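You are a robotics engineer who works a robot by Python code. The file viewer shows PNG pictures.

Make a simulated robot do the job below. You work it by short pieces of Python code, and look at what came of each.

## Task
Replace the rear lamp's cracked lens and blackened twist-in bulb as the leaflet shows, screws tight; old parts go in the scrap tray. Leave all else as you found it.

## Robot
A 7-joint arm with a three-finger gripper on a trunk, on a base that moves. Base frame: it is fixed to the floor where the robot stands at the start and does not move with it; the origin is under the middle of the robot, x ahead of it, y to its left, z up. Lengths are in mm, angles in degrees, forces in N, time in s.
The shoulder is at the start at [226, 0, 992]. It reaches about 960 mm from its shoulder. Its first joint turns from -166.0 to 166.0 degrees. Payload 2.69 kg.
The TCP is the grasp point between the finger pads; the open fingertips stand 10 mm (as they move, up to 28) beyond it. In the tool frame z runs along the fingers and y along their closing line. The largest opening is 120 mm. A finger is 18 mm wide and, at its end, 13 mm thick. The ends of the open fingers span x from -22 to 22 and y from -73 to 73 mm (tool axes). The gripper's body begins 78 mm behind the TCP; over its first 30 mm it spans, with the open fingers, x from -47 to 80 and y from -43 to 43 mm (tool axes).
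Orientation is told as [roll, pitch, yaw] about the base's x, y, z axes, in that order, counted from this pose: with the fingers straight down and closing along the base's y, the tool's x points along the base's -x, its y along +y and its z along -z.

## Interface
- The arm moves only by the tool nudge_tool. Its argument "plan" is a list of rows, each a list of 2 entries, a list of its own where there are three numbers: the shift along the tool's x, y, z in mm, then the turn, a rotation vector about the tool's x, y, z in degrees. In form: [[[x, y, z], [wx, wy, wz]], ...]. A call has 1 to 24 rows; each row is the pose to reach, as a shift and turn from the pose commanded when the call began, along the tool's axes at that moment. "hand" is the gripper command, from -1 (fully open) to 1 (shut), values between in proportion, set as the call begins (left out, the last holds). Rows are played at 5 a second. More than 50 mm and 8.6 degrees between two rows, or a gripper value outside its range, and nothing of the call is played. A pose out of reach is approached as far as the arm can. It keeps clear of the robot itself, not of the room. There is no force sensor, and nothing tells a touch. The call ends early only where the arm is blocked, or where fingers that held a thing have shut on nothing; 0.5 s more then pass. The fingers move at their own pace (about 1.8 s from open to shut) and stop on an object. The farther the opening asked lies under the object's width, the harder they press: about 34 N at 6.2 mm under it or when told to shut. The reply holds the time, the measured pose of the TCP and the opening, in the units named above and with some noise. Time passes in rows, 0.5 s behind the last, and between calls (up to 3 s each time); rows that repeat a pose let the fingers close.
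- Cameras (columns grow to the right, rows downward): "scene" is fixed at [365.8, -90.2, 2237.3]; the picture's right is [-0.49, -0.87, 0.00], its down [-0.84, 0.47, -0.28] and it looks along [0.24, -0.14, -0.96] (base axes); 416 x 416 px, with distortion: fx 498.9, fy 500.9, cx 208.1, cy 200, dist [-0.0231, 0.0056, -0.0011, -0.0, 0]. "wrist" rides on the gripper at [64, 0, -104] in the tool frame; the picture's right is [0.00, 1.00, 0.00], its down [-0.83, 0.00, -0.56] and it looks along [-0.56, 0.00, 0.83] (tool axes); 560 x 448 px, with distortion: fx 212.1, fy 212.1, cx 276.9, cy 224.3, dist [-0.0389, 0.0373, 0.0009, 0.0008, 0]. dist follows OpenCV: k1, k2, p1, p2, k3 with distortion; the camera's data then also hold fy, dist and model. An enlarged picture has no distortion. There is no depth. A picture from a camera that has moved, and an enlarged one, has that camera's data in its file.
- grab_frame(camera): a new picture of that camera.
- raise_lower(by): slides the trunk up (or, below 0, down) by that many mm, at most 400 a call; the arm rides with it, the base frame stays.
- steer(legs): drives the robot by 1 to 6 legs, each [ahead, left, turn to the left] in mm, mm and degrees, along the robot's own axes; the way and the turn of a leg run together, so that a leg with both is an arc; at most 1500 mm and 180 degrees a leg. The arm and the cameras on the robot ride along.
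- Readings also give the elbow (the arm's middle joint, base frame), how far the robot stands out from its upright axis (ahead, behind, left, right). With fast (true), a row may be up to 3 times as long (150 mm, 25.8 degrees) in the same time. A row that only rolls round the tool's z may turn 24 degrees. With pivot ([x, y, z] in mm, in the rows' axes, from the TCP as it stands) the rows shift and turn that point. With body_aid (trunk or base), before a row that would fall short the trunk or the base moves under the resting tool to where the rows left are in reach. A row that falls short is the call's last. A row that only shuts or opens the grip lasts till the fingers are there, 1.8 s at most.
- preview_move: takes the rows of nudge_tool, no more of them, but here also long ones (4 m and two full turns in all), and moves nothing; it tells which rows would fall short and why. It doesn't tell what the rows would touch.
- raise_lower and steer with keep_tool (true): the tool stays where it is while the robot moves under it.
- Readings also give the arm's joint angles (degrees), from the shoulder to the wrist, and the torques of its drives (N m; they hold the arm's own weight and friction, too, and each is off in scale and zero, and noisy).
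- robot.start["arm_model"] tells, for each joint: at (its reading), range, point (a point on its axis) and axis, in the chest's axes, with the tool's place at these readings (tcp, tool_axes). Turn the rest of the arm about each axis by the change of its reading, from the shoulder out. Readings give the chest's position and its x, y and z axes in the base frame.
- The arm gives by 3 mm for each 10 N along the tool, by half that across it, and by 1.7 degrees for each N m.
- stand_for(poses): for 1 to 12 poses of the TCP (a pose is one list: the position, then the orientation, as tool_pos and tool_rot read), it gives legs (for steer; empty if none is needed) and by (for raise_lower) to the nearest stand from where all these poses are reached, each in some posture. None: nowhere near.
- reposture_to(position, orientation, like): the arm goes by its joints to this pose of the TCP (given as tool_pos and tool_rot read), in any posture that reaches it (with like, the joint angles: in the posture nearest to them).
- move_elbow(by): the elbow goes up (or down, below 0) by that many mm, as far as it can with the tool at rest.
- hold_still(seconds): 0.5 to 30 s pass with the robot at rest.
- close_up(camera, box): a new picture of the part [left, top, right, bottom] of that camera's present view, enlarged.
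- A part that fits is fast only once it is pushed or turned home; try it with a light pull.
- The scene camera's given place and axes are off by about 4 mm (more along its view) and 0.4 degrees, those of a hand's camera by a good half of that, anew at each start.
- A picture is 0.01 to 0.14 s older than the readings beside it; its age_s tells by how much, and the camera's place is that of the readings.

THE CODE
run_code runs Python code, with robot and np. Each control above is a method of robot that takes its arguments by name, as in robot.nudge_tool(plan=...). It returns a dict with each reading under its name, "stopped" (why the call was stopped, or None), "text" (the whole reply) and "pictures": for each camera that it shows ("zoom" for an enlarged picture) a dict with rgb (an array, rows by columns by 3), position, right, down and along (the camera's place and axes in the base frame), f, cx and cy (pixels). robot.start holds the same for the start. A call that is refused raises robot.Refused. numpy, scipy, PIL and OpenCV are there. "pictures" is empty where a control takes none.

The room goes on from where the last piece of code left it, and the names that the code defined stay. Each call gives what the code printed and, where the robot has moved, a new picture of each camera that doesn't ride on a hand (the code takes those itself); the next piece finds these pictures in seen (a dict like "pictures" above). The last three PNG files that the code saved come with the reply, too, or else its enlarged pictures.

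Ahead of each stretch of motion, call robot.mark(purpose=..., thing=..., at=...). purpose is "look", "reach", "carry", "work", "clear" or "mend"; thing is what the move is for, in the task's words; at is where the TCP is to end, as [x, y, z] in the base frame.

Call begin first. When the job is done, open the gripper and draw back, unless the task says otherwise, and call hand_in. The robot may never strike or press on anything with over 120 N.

Request:
begin()

```text
The code runs in /workdir/runs/start0.
t: 0.0
tool_pos: [572.5, 22.6, 1029.1]
tool_rot: [0.0, 0.1, 0.1]
opening: 120.1
joint angles: [-64.7, 105.2, 54.3, 115.8, 58.5, 113.1, 117.4]
joint torques: [-0.39, 13.59, -8.07, -3.08, -0.01, 0.09, 0.13]
elbow: [397.5, 295.5, 1106.8]
trunk travel left (down, up): [-569.0, 45.0]
robot x, y, heading: [-0.5, 1.3, 0.0]
stands out: [622.0, 306.0, 365.0, 306.0]
chest position: [126.0, 0.2, 992.0]
chest axes: [[1.0, 0.0, 0.0], [0.0, 1.0, 0.0], [0.0, 0.0, 1.0]]
at 0 s; pictures: scene
```

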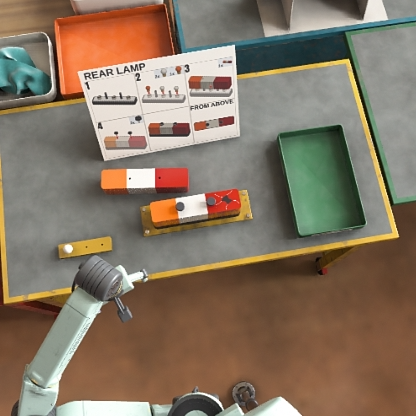

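```python
from PIL import Image
print({k:v for k,v in robot.start.items() if k not in('pictures','text')})
def sv(p,name):
    Image.fromarray(p['rgb']).save(name)
r=robot.close_up(camera='scene',box=[70,30,250,170]);sv(r['pictures']['zoom'],'a.png')
print(r['text'])
r=robot.close_up(camera='scene',box=[90,140,270,260]);sv(r['pictures']['zoom'],'b.png')
r=robot.grab_frame(camera='wrist');sv(r['pictures']['wrist'],'c.png')
print({k:v for k,v in r['pictures']['wrist'].items() if k!='rgb'})
```

```text
{'stopped': None, 't': 0.0, 'tool_pos': [572.5, 22.6, 1029.1], 'tool_rot': [0.0, 0.1, 0.1], 'opening': 120.1, 'joint angles': [-64.7, 105.2, 54.3, 115.8, 58.5, 113.1, 117.4], 'joint torques': [-0.39, 13.59, -8.07, -3.08, -0.01, 0.09, 0.13], 'elbow': [397.5, 295.5, 1106.8], 'trunk travel left (down, up)': [-569.0, 45.0], 'robot x, y, heading': [-0.5, 1.3, 0.0], 'stands out': [622.0, 306.0, 365.0, 306.0], 'chest position': [126.0, 0.2, 992.0], 'chest axes': [[1.0, 0.0, 0.0], [0.0, 1.0, 0.0], [0.0, 0.0, 1.0]], 'arm_model': {'at': [-64.69, 105.17, 54.29, 115.84, 58.47, 113.1, 117.35], 'range': [[-164.0, 164.0], [-66.0, 124.0], [-147.0, 147.0], [2.0, 147.0], [-164.0, 164.0], [-115.0, 115.0], [-172.0, 172.0]], 'point': [[100.0, 0.0, 100.0], [100.0, 0.0, 0.0], [144.6, 94.2, 28.3], [272.1, 297.0, 114.1], [344.1, 223.1, 176.3], [447.5, 23.1, 272.5], [447.5, 23.1, 202.5]], 'axis': [[0.0, 0.0, -1.0], [0.904, -0.4275, 0.0], [0.4126, 0.8725, 0.2618], [0.6185, -0.0573, -0.7837], [0.4221, -0.817, 0.3929], [0.8884, 0.4591, 0.0002], [0.0005, -0.0005, -1.0]], 'slides': [False, False, False, False, False, False, False], 'tcp': [447.6, 23.0, 37.1], 'tool_axes': [[-1.0, 0.0003, -0.0005], [0.0003, 1.0, -0.0005], [0.0005, -0.0005, -1.0]]}}
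2.30 times; it has an f, cx and cy of its own
{'position': array([ 509.7,   22.3, 1133.6]), 'right': array([-0.0048,  1.    , -0.001 ]), 'down': array([0.8303, 0.0046, 0.5571]), 'along': array([ 0.5571,  0.0019, -0.8304]), 'f': 212.1, 'cx': 276.9, 'cy': 224.3, 'fy': 212.1, 'dist': array([-0.0389,  0.0373,  0.0009,  0.0008,  0.    ]), 'model': 'radial', 'age_s': 0.039}
at 0 s; pictures: a.png, b.png, c.png
```

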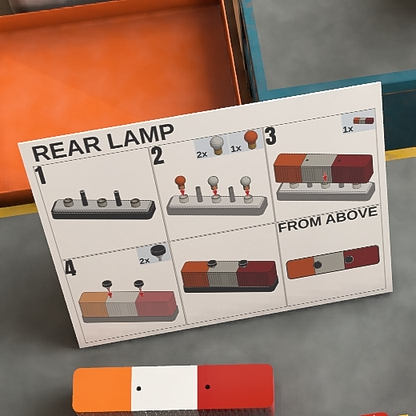

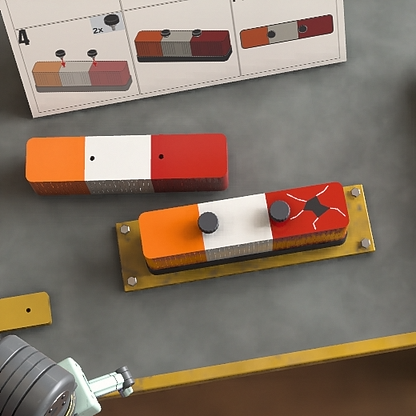

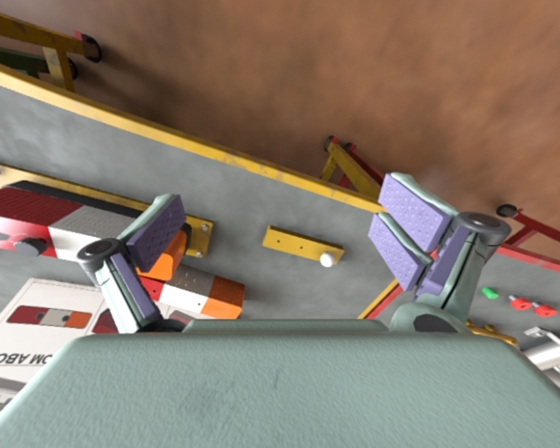

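```python
def cu(cam,box,name=None,scale=2):
    r=robot.close_up(camera=cam,box=box);p=r['pictures']['zoom']
    if name:
        im=Image.fromarray(p['rgb']); im=im.resize((im.width*scale,im.height*scale),Image.LANCZOS); im.save(name)
    return p
p=cu('scene',[80,55,160,135],'a.png');p=cu('scene',[130,45,200,115],'b.png');p=cu('scene',[172,45,242,115],'c.png')
print({k:v for k,v in p.items() if k!='rgb'})
```

```text
{'position': array([ 365.8,  -90.2, 2237.3]), 'right': array([-0.4902, -0.8716,  0.    ]), 'down': array([-0.8369,  0.4706, -0.2795]), 'along': array([ 0.2436, -0.137 , -0.9601]), 'f': 2962.3, 'cx': 214.4, 'cy': 918.4, 'age_s': 0.081}
at 0 s; pictures: a.png, b.png, c.png
```

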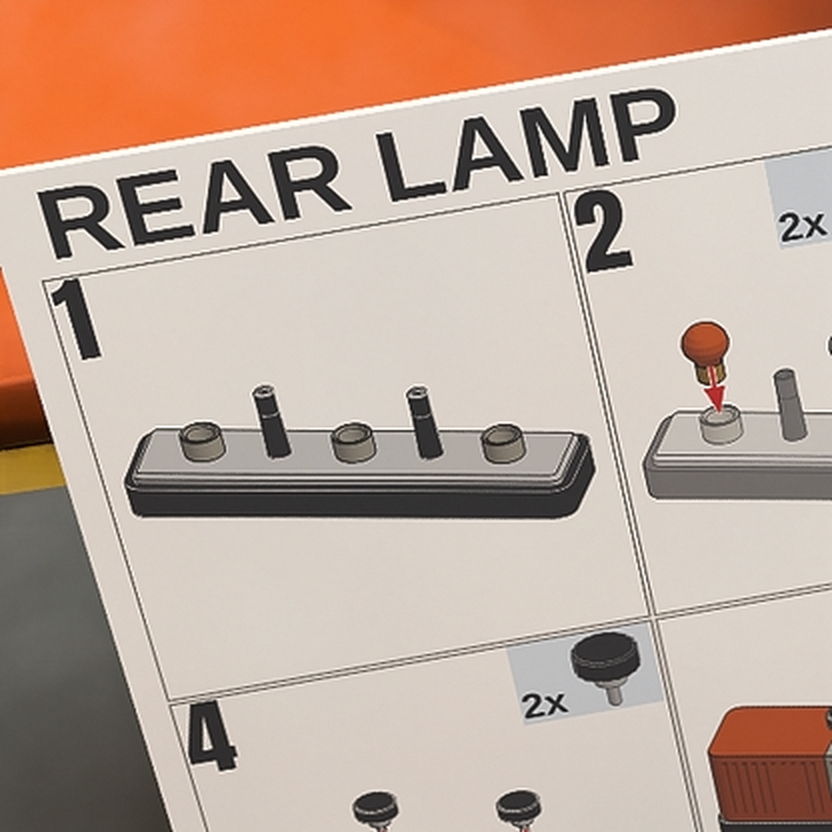

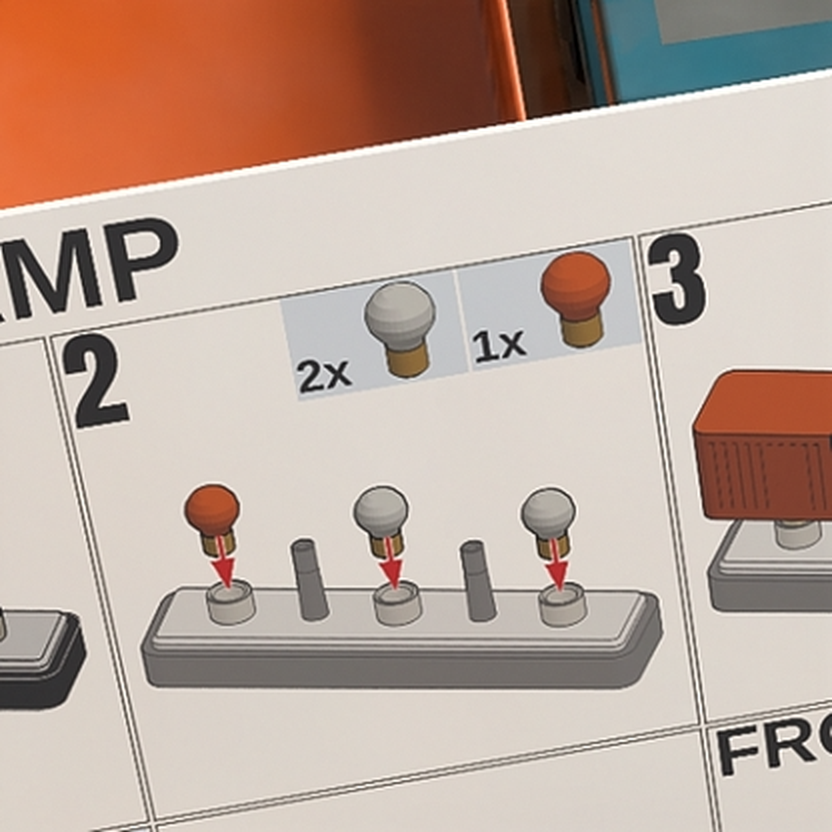

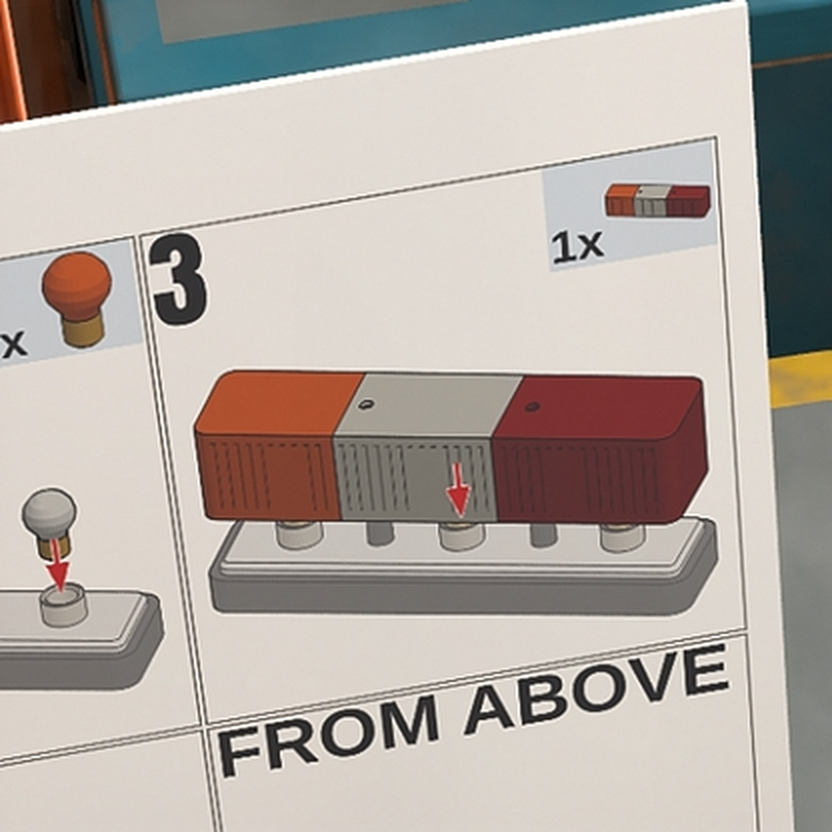

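```python
p=cu('scene',[90,100,160,170],'a.png');p=cu('scene',[140,80,245,170],'b.png');p=cu('scene',[50,212,120,282],'c.png')
```

```text
at 0 s; pictures: a.png, b.png, c.png
```

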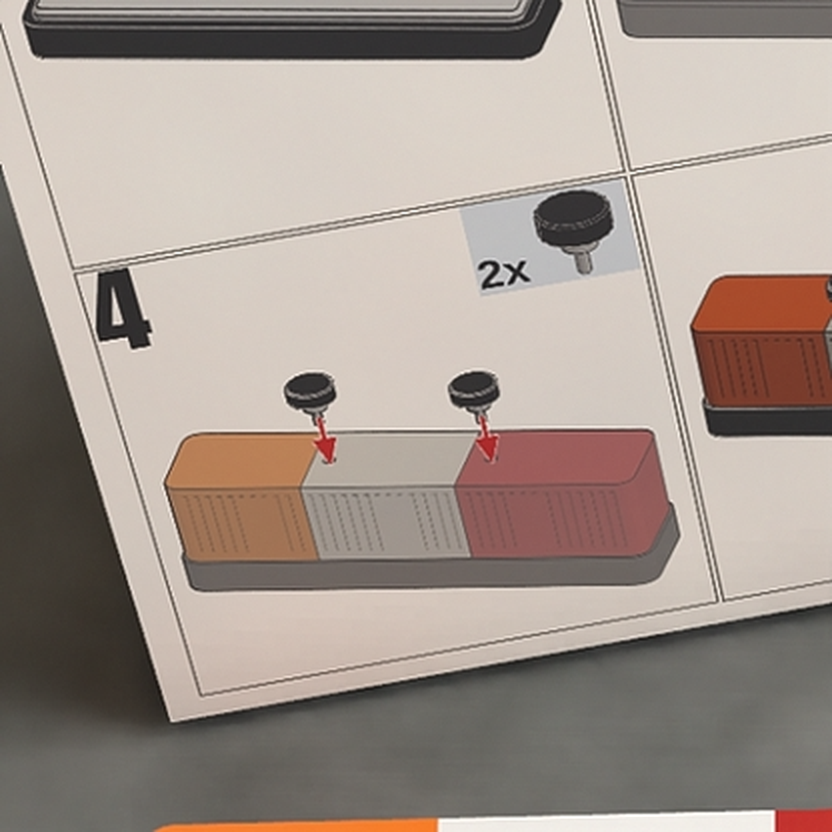

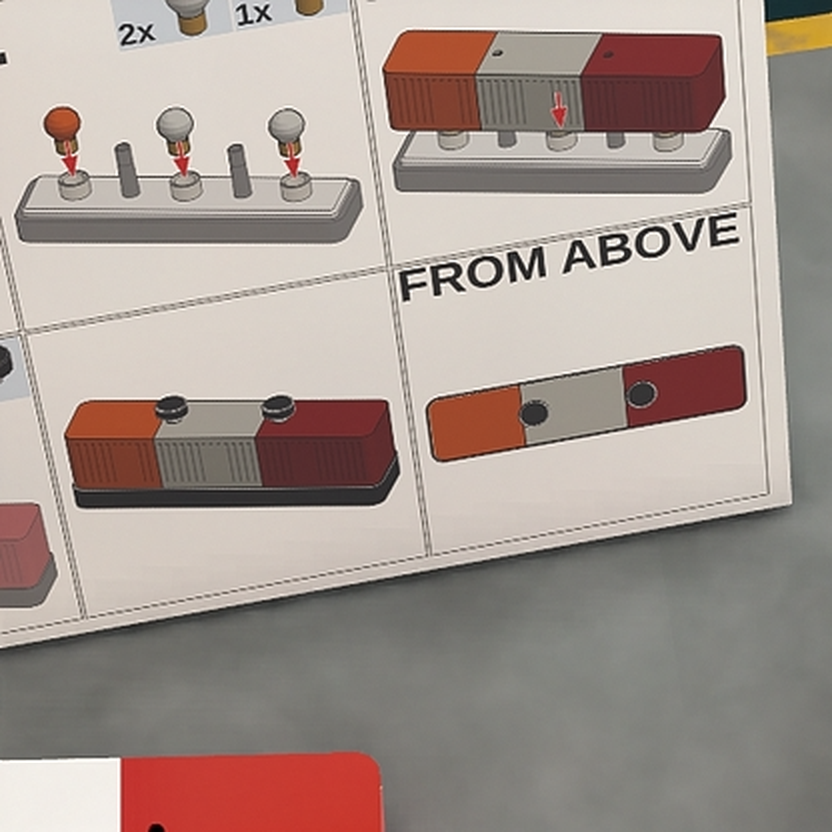

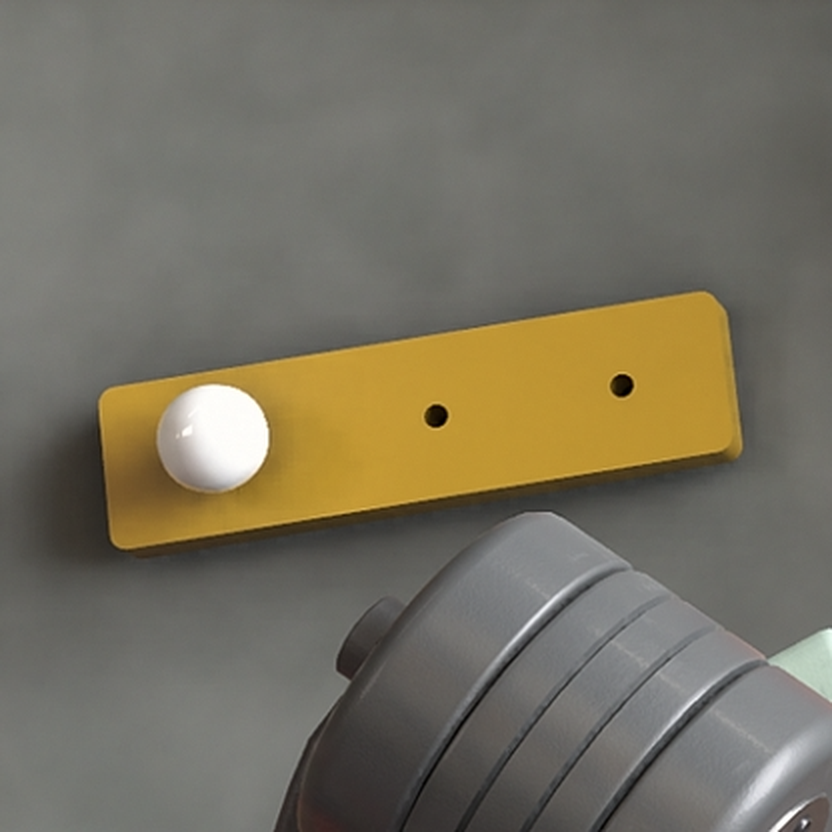

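```python
P={}
P['s_rack']=cu('scene',[50,212,120,282])
P['s_l1']=cu('scene',[135,175,205,245],'a.png')
P['s_l2']=cu('scene',[190,170,260,240],'b.png')
P['s_new']=cu('scene',[95,135,195,235],'c.png')
```

```text
at 0 s; pictures: a.png, b.png, c.png
```

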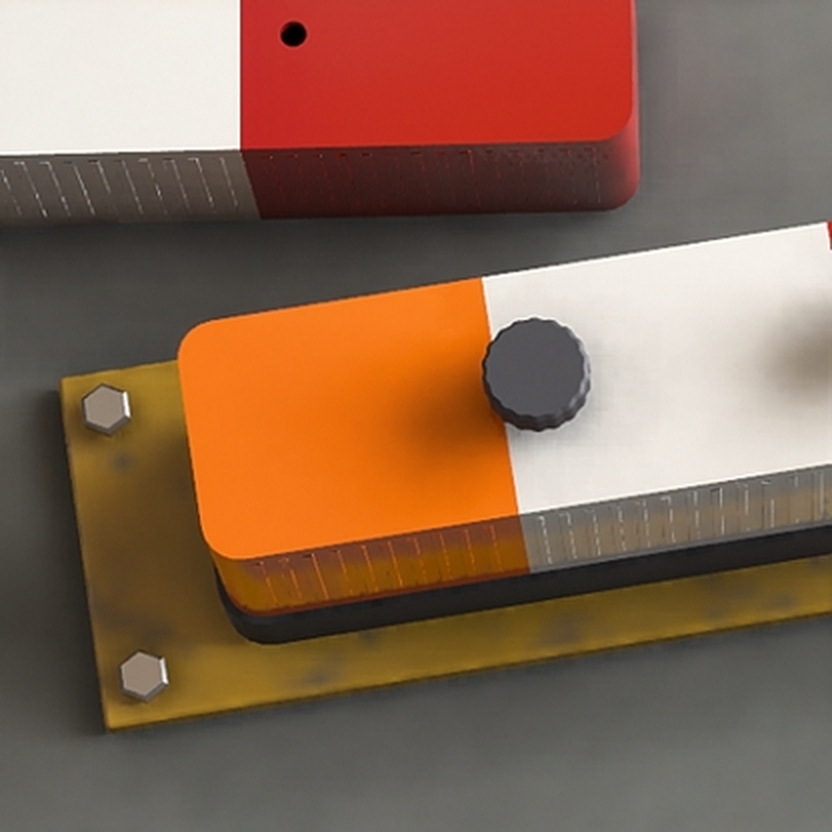

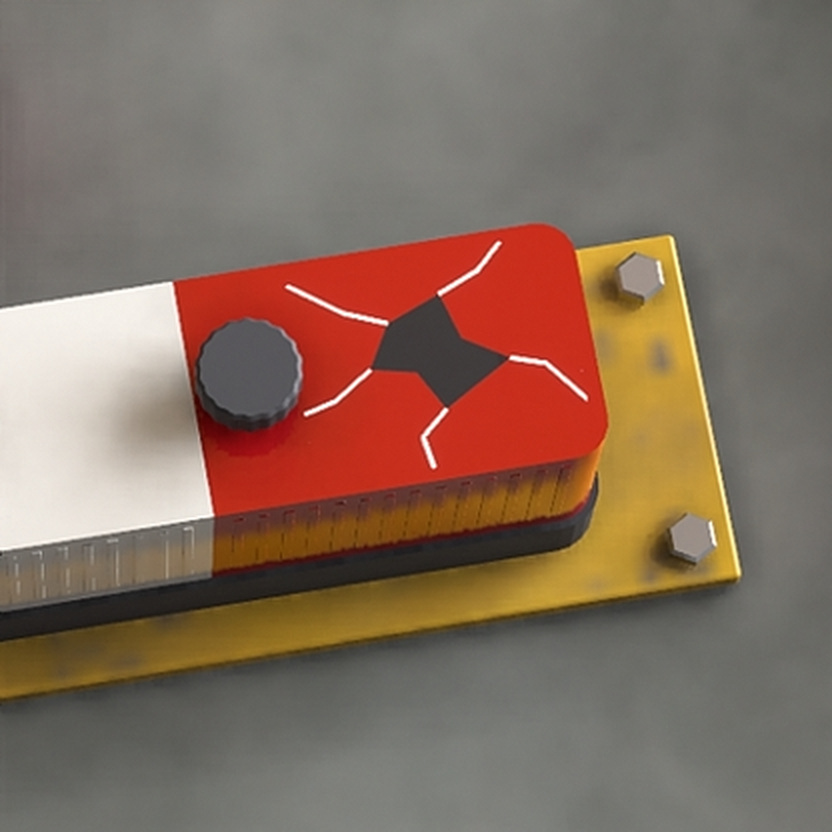

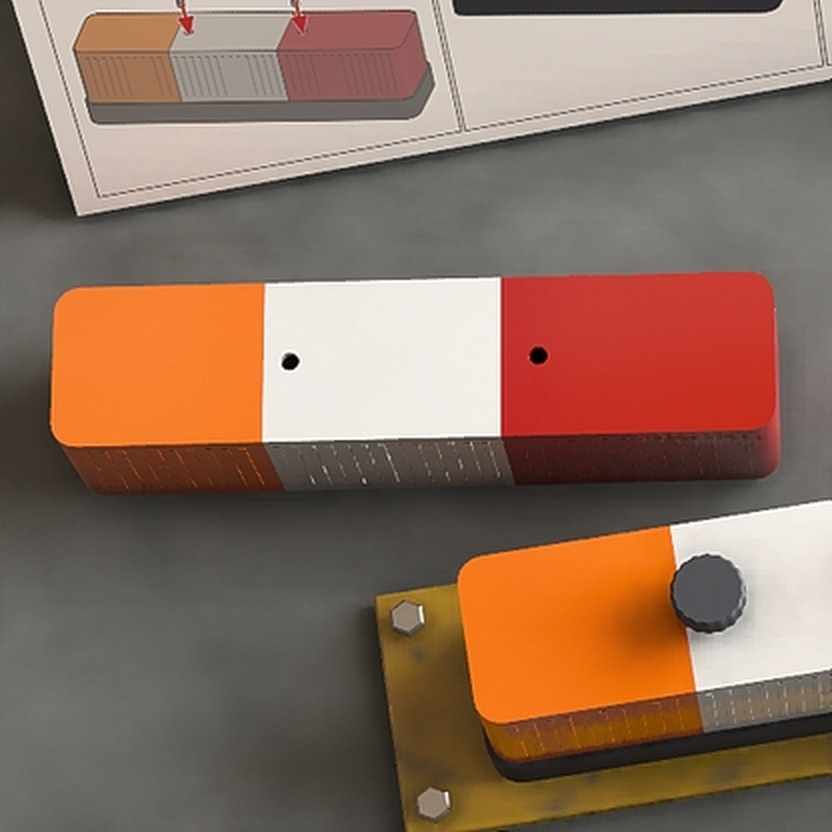

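```python
P['w_rack']=cu('wrist',[255,205,355,285],'a.png')
P['w_l']=cu('wrist',[0,160,140,272],'b.png')
P['w_new']=cu('wrist',[120,210,260,322],'c.png')
for k in P: print(k,P[k]['rgb'].shape,P[k]['f'],P[k]['cx'],P[k]['cy'])
```

```text
s_rack (416, 416, 3) 2944.6 936.3 -69.5
s_l1 (416, 416, 3) 2962.3 434.4 148.6
s_l2 (416, 416, 3) 2962.3 107.4 178.1
s_new (416, 416, 3) 2072.9 470.5 269.8
w_rack (445, 560, 3) 1173.6 123.4 107.5
w_l (445, 560, 3) 834.1 1080.6 256.1
w_new (445, 560, 3) 834.8 625.8 57.3
at 0 s; pictures: a.png, b.png, c.png
```

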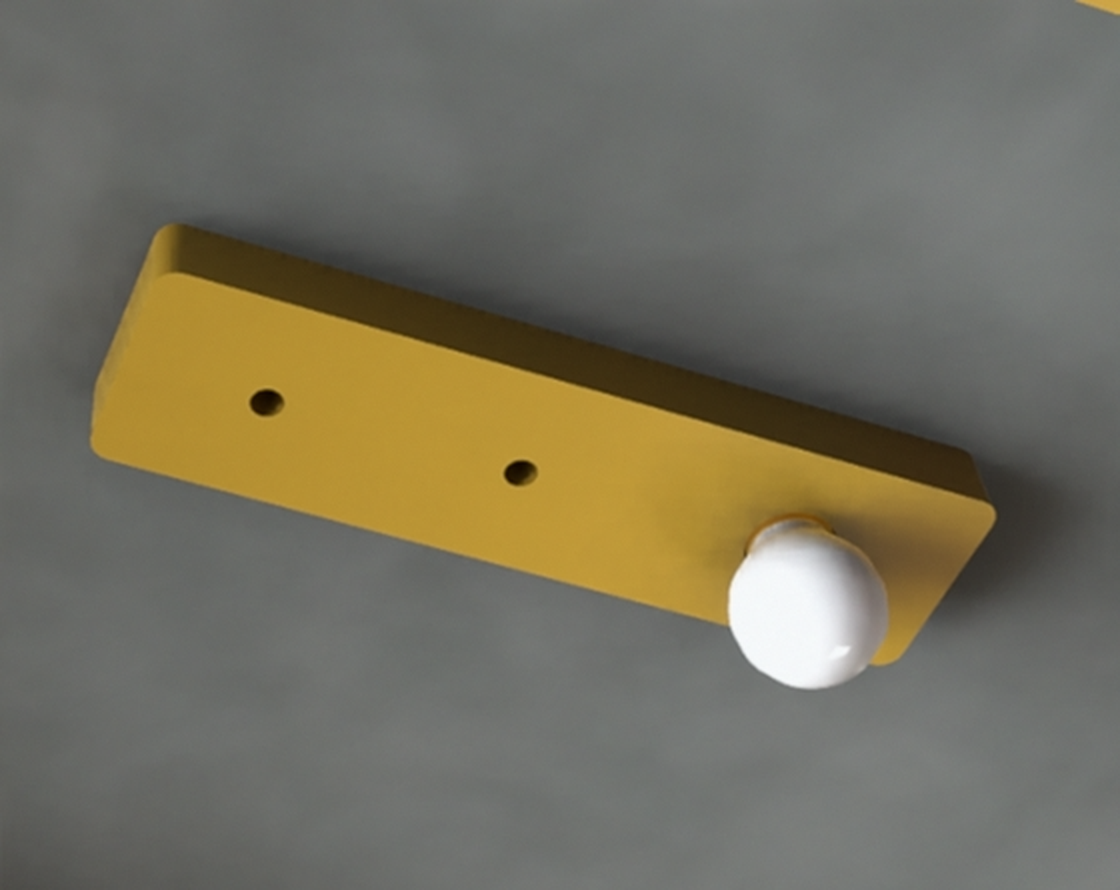

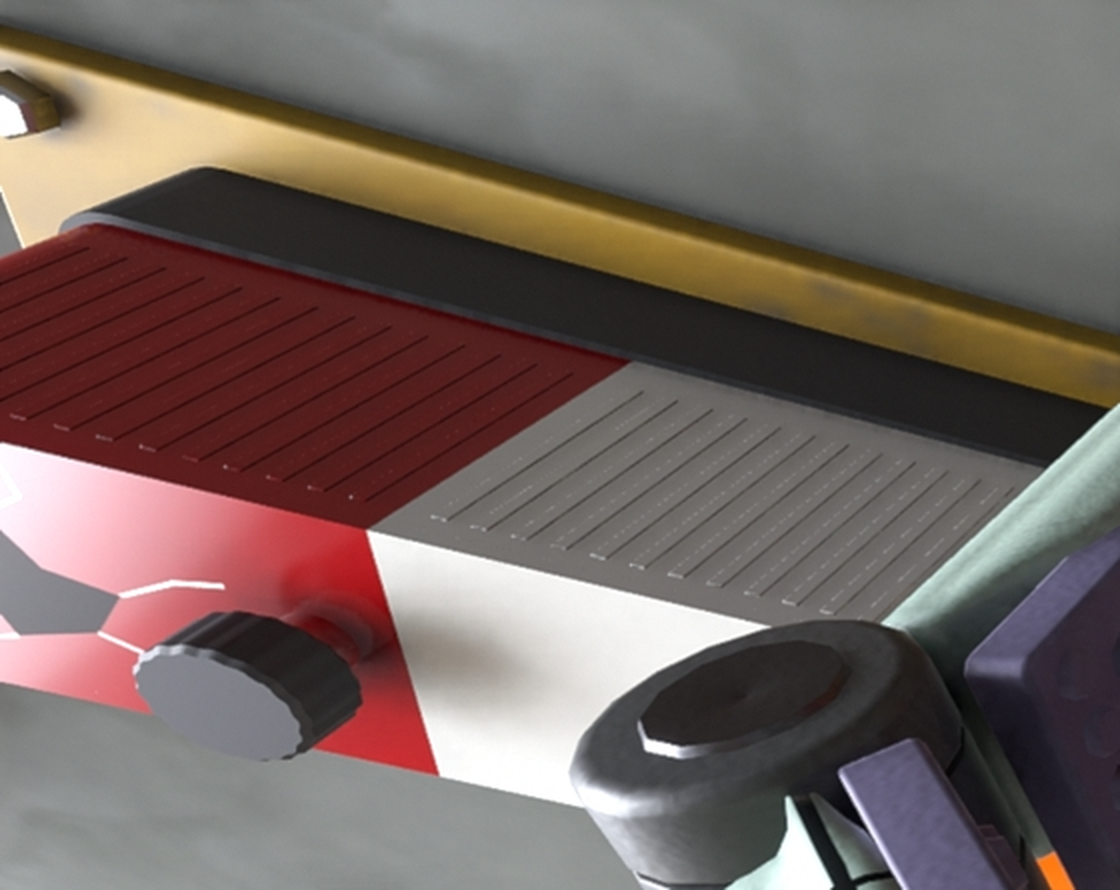

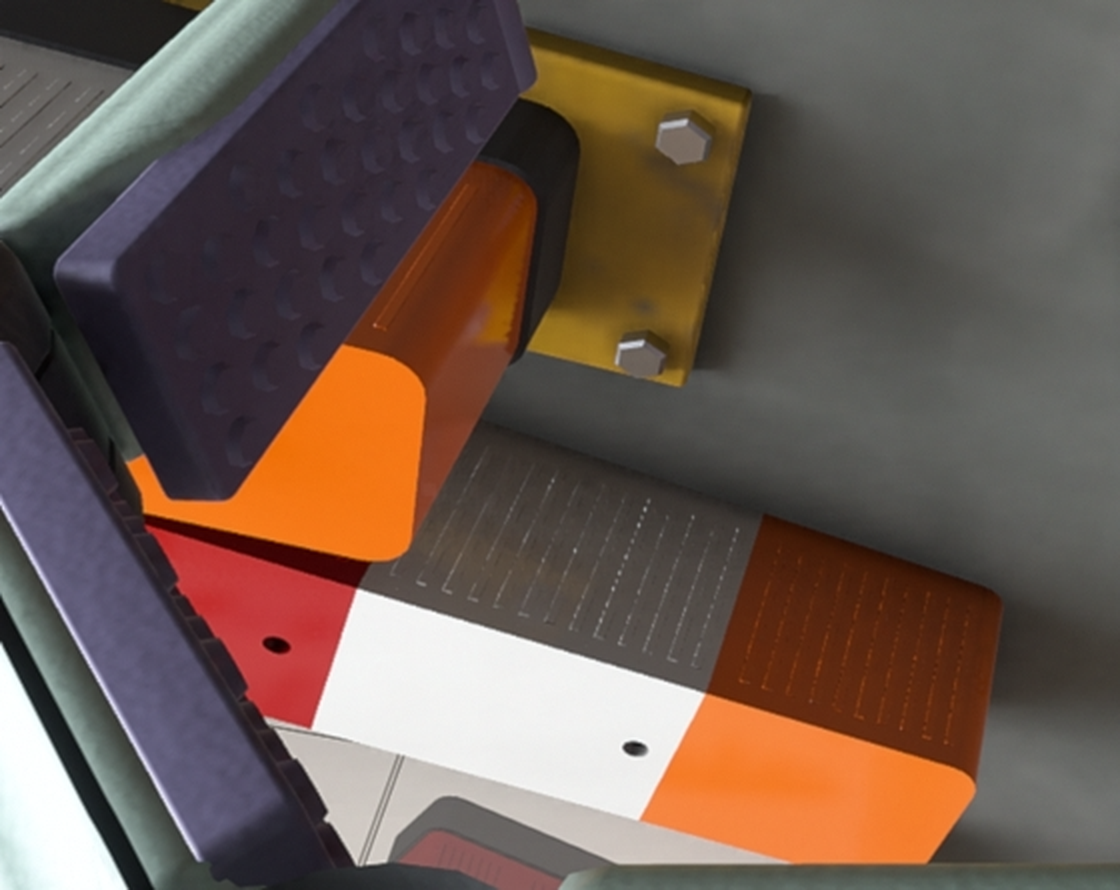

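```python
import cv2
from scipy.spatial.transform import Rotation as Rot
np.set_printoptions(precision=2,suppress=True,linewidth=150)
def ray(p,u,v,s=2):
    u=(u+0.5)/s-0.5; v=(v+0.5)/s-0.5
    if 'dist' in p:
        K=np.array([[p['f'],0,p['cx']],[0,p.get('fy',p['f']),p['cy']],[0,0,1]])
        x,y=cv2.undistortPoints(np.array([[[u,v]]],float),K,np.array(p['dist'])).ravel()
    else:
        x=(u-p['cx'])/p['f'];y=(v-p['cy'])/p['f']
    d=np.array(p['along'])+x*np.array(p['right'])+y*np.array(p['down'])
    return np.array(p['position'],float),d/np.linalg.norm(d)
def tri(*rs):
    A=np.zeros((3,3));b=np.zeros(3)
    for o,d in rs:
        M=np.eye(3)-np.outer(d,d);A+=M;b+=M@o
    X=np.linalg.solve(A,b)
    return X,[round(float(np.linalg.norm(np.cross(X-o,d))),2) for o,d in rs]
def onz(r,z):
    o,d=r;return o+d*(z-o[2])/d[2]
def proj(p,X,s=2):
    q=np.array(X,float)-p['position'];x=q@p['right']/(q@p['along']);y=q@p['down']/(q@p['along'])
    if 'dist' in p:
        k1,k2,p1,p2,k3=p['dist'];r2=x*x+y*y;g=1+k1*r2+k2*r2*r2+k3*r2**3
        x,y=x*g+2*p1*x*y+p2*(r2+2*x*x),y*g+p1*(r2+2*y*y)+2*p2*x*y
    return (np.array([p['f']*x+p['cx'],p.get('fy',p['f'])*y+p['cy']])+0.5)*s-0.5
C0={'rackH1':(('s_rack',436,416),('w_rack',520,472)),
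'rackH2':(('s_rack',622,385),('w_rack',267,402)),
'bulb':(('s_rack',213,438),('w_rack',808,610)),
'newH1':(('s_new',290,361),('w_new',635,748)),
'newH2':(('s_new',538,355),('w_new',276,645)),
'boltLN':(('s_l1',143,675),('w_new',684,143)),
'boltLF':(('s_l1',104,408),('w_new',641,358)),
'screw2':(('s_l2',249,368),('w_l',219,702)),
'RWtopN':(('s_l2',213,516),('w_l',368,531)),
'RWtopF':(('s_l2',173,282),('w_l',440,776)),
'RWbotN':(('s_l2',213,577),('w_l',633,362)),
'plateLN':(('s_l1',106,728),('w_new',750,95)),
'newOWtopN':(('s_new',262,442),('w_new',706,694)),
'newOWbotN':(('s_new',288,489),('w_new',764,514)),
'newOWtopF':(('s_new',265,283),('w_new',641,820)),
}
for k,v in C0.items():
    print(k,*tri(*[ray(P[a],u,w) for a,u,w in v]))
```

```text
rackH1 [775.15  76.68 818.17] [5.73, 5.73]
rackH2 [756.97  32.7  823.6 ] [6.31, 6.31]
bulb [793.67 125.68 831.78] [4.52, 4.52]
newH1 [ 874.22 -124.31  878.23] [5.72, 5.72]
newH2 [ 832.13 -198.81  881.64] [5.42, 5.42]
boltLN [719.27 -94.79 840.04] [6.01, 6.01]
boltLF [ 784.66 -117.81  835.84] [6.29, 6.29]
screw2 [ 687.1  -283.45  931.67] [4.06, 4.06]
RWtopN [ 664.47 -260.78  916.05] [3.66, 3.66]
RWtopF [ 718.51 -280.97  914.52] [3.91, 3.91]
RWbotN [ 663.91 -260.29  861.27] [3.56, 3.56]
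plateLN [714.08 -81.6  829.91] [6.84, 6.84]
newOWtopN [ 852.76 -102.77  878.39] [5.77, 5.77]
newOWbotN [ 853.2  -103.1   820.67] [5.66, 5.66]
newOWtopF [ 904.57 -129.37  877.72] [5.29, 5.29]
at 0 s; pictures: none, as the robot has not moved
```

```python
P['s_tray']=cu('scene',[255,115,385,245],'a.png')
P['s_all']=cu('scene',[0,0,416,416],'b.png')
P['w_all']=cu('wrist',[0,0,560,448],'c.png')
for i in range(4):
    r=robot.grab_frame(camera='wrist');p=r['pictures']['wrist']
    print(p['position'],p['right'].tolist(),p['along'].tolist(),[ (k,r[k]) for k in r if k not in ('pictures','text')])
for k in ['w_rack','w_l','w_new','w_all']: print(P[k]['position'],P[k]['right'].tolist(),P[k]['along'].tolist())
```

```text
[ 509.7   22.3 1133.6] [-0.0048, 1.0, -0.001] [0.5571, 0.0019, -0.8304] [('stopped', None), ('taken', '')]
[ 509.7   22.3 1133.6] [-0.0048, 1.0, -0.001] [0.5571, 0.0019, -0.8304] [('stopped', None), ('taken', '')]
[ 509.7   22.3 1133.6] [-0.0048, 1.0, -0.001] [0.5571, 0.0019, -0.8304] [('stopped', None), ('taken', '')]
[ 509.7   22.3 1133.6] [-0.0048, 1.0, -0.001] [0.5571, 0.0019, -0.8304] [('stopped', None), ('taken', '')]
[ 509.7   22.3 1133.6] [-0.0048, 1.0, -0.001] [0.5571, 0.0019, -0.8304]
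[ 509.7   22.3 1133.6] [-0.0048, 1.0, -0.001] [0.5571, 0.0019, -0.8304]
[ 509.7   22.3 1133.6] [-0.0048, 1.0, -0.001] [0.5571, 0.0019, -0.8304]
[ 509.7   22.3 1133.6] [-0.0048, 1.0, -0.001] [0.5571, 0.0019, -0.8304]
at 0 s; pictures: a.png, b.png, c.png
```

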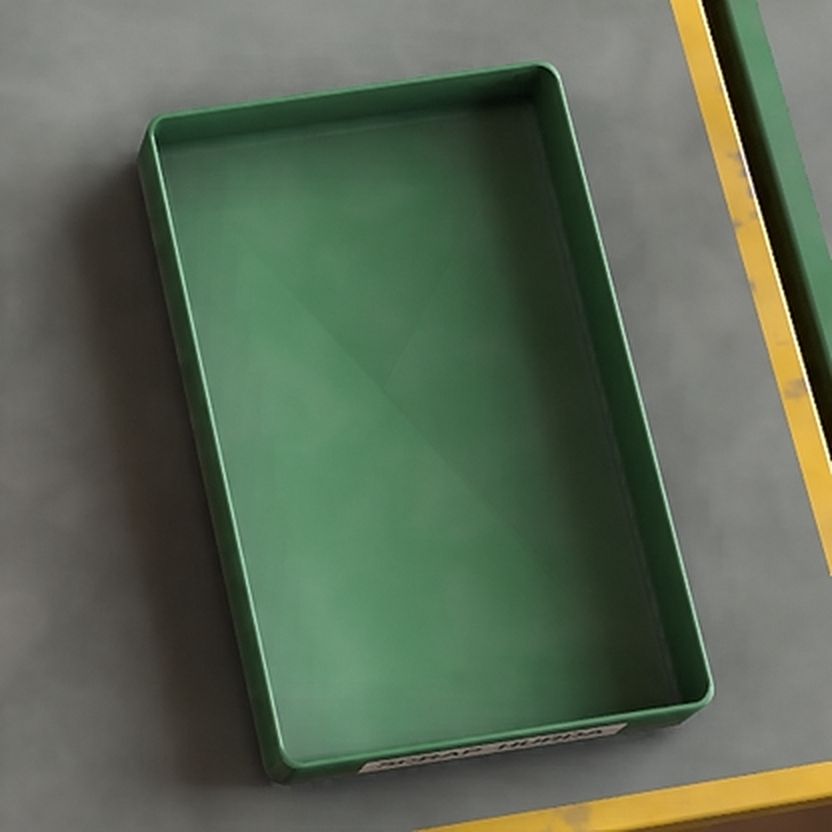

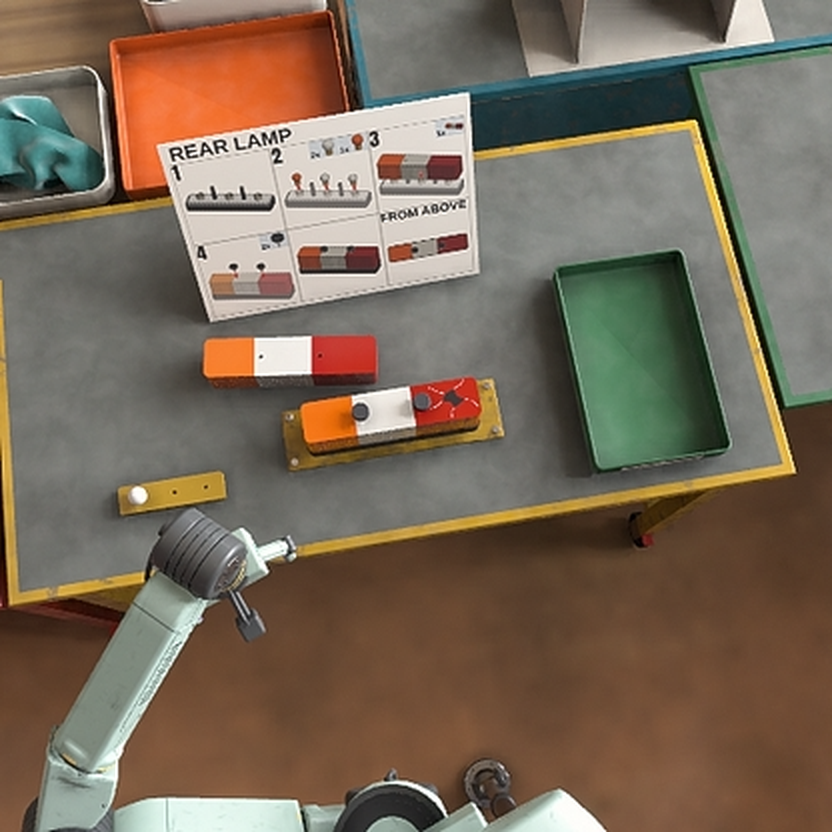

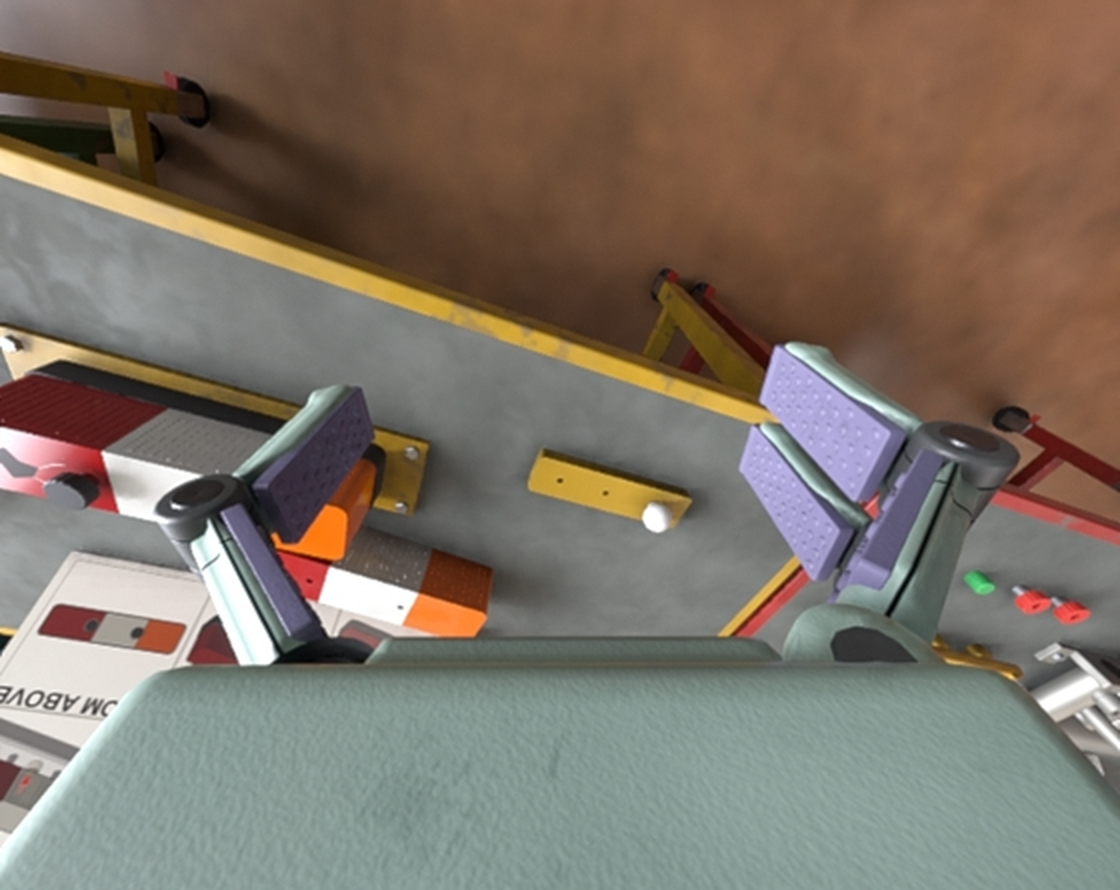

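```python
for n,uv in {'FL':(150,118),'FR':(555,62),'NR':(716,700),'NL':(285,770)}.items(): print(n,onz(ray(P['s_tray'],*uv),865))
print('tray floor FL',onz(ray(P['s_tray'],165,150),822),onz(ray(P['s_tray'],535,103),822))
for n,uv in {'leafL':(208,321),'leafR':(480,273),'tabNL':(8,605),'tabNR':(795,472),'tabFR':(697,121)}.items(): print(n,onz(ray(P['s_all'],*uv),820))
for z in (950,1000,1050): print('leaftop',onz(ray(P['s_all'],157,144),z),onz(ray(P['s_all'],470,93),z))
print('s1',onz(ray(P['s_l1'],536,368),931),'s2',onz(ray(P['s_l2'],249,368),931))
print('knob dia',np.linalg.norm(onz(ray(P['s_l1'],482,368),931)-onz(ray(P['s_l1'],591,368),931)))
poses=[[718,-200,945,0,0,0],[687,-283,945,0,0,0],[775,77,850,0,0,0],[793,125,850,0,0,0],[853,-160,870,0,0,60],[853,-160,1000,0,0,60],[620,-600,870,0,0,-20],[620,-600,980,0,0,-20]]
print(robot.stand_for(poses=poses))
```

```text
FL [ 791.7  -570.51  865.  ]
FR [ 722.63 -751.57  865.  ]
NR [ 430.33 -642.56  865.  ]
NL [ 497.2  -459.06  865.  ]
tray floor FL [ 787.28 -583.1   822.  ] [ 720.52 -751.88  822.  ]
leafL [990.45 -76.   820.  ]
leafR [ 855.18 -478.36  820.  ]
tabNL [744.67 356.34 820.  ]
tabNR [ 358.06 -720.48  820.  ]
tabFR [ 912.91 -921.1   820.  ]
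leaftop [1218.92 -133.52  950.  ] [1067.97 -576.53  950.  ]
leaftop [1185.79 -131.84 1000.  ] [1040.69 -557.64 1000.  ]
leaftop [1152.65 -130.16 1050.  ] [1013.42 -538.75 1050.  ]
s1 [ 720.03 -201.9   931.  ] s2 [ 691.09 -282.02  931.  ]
knob dia 24.94551869418081
{'stopped': None, 'text': 'legs: [[150.0, -150.0, 0.0]]\nby: 0.0', 'legs': [[150.0, -150.0, 0.0]], 'by': 0.0, 'pictures': {}}
at 0 s; pictures: scene
```

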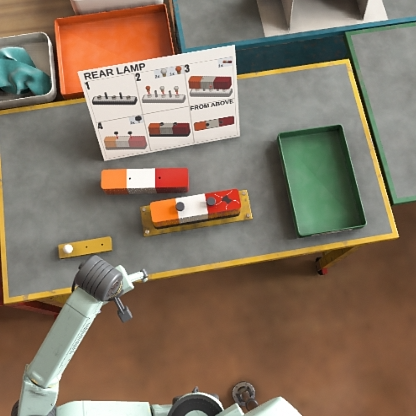

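```python
print(robot.stand_for(poses=[[p[0]-80,p[1]+150]+p[2:] for p in poses])['text'])
R0=np.diag([-1.,1,-1])
def Rof(rpy): return Rot.from_euler('xyz',rpy,degrees=True).as_matrix()@R0
LOG=[]
last={k:robot.start[k] for k in robot.start if k!='pictures'}
for k in P:
    if k.startswith('w_'): P[k]['pose']=0
POSES=[last]
def rep(r,quiet=False):
    global last
    last={k:r[k] for k in r if k!='pictures'};POSES.append(last)
    if not quiet: print('t',r['t'],'pos',r['tool_pos'],'rot',r['tool_rot'],'open',r['opening'],'stop',r['stopped'],'\n   q',r['joint angles'],'tau',r['joint torques'])
    return r
def wz(key,box,name=None,scale=2):
    p=cu('wrist',box,name,scale);p['pose']=len(POSES)-1;P[key]=p;return p
def wfull():
    return robot.grab_frame(camera='wrist')['pictures']['wrist']
def wat(key,X,w=100,name=None,scale=2):
    u,v=proj(wfull(),X,1);h=w*0.8
    l=min(max(u-w/2,0),560-w);t=min(max(v-h/2,0),448-h)
    return wz(key,[int(l),int(t),int(l)+int(w),int(t)+int(h)],name,scale)
robot.mark(purpose='reach',thing="the rear lamp's first screw",at=[652,-128,1029])
r=rep(robot.steer(legs=[[80,-150,0]]));print(r['text'])
wz('w1_all',[0,0,560,448],'a.png');
```

```text
legs: [[75.0, 0.0, 0.0]]
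by: 0.0
t 1.9 pos [653.4, -126.8, 1028.7] rot [0.0, 0.1, 0.0] open 120.1 stop None 
   q [-64.7, 105.2, 54.3, 115.8, 58.5, 113.1, 117.4] tau [-0.58, 13.14, -8.3, -2.94, 0.01, -0.05, 0.12]
t: 1.9
tool_pos: [653.4, -126.8, 1028.7]
tool_rot: [0.0, 0.1, 0.0]
opening: 120.1
joint angles: [-64.7, 105.2, 54.3, 115.8, 58.5, 113.1, 117.4]
joint torques: [-0.58, 13.14, -8.3, -2.94, 0.01, -0.05, 0.12]
elbow: [478.0, 146.9, 1107.6]
trunk travel left (down, up): [-569.0, 45.0]
robot x, y, heading: [78.6, -150.3, -0.0]
stands out: [622.0, 306.0, 365.0, 306.0]
chest position: [205.0, -149.3, 991.2]
chest axes: [[1.0, -0.0011, 0.0], [0.0011, 1.0, -0.0002], [0.0, 0.0002, 1.0]]
at 2 s; pictures: scene, a.png
```

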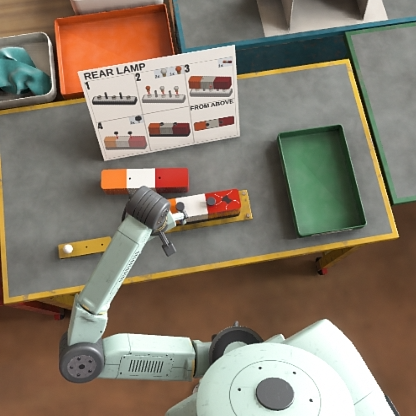

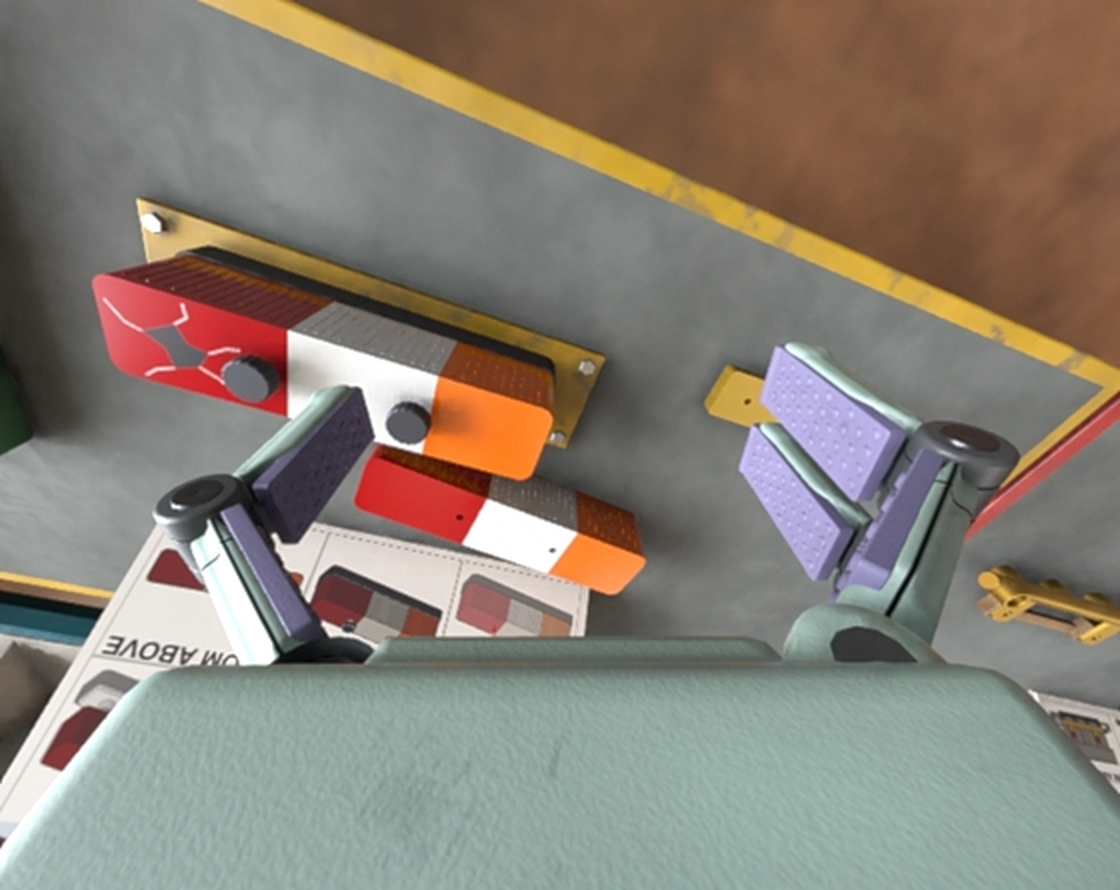

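```python
wz('w1_a',[45,95,185,207],'a.png');wz('w1_b',[180,150,310,254],'b.png');wz('w1_c',[200,180,390,332],'c.png');
for p in poses: print(p,robot.stand_for(poses=[p])['text'].replace('\n',' '))
```

```text
[718, -200, 945, 0, 0, 0] legs: [] by: 0.0
[687, -283, 945, 0, 0, 0] legs: [] by: 0.0
[775, 77, 850, 0, 0, 0] legs: [] by: 0.0
[793, 125, 850, 0, 0, 0] legs: [] by: 0.0
[853, -160, 870, 0, 0, 60] legs: [] by: 0.0
[853, -160, 1000, 0, 0, 60] legs: [[75.0, 0.0, 0.0]] by: 0.0
[620, -600, 870, 0, 0, -20] legs: [] by: 0.0
[620, -600, 980, 0, 0, -20] legs: [[0.0, -75.0, 0.0]] by: 0.0
at 2 s; pictures: scene, a.png, b.png, c.png
```

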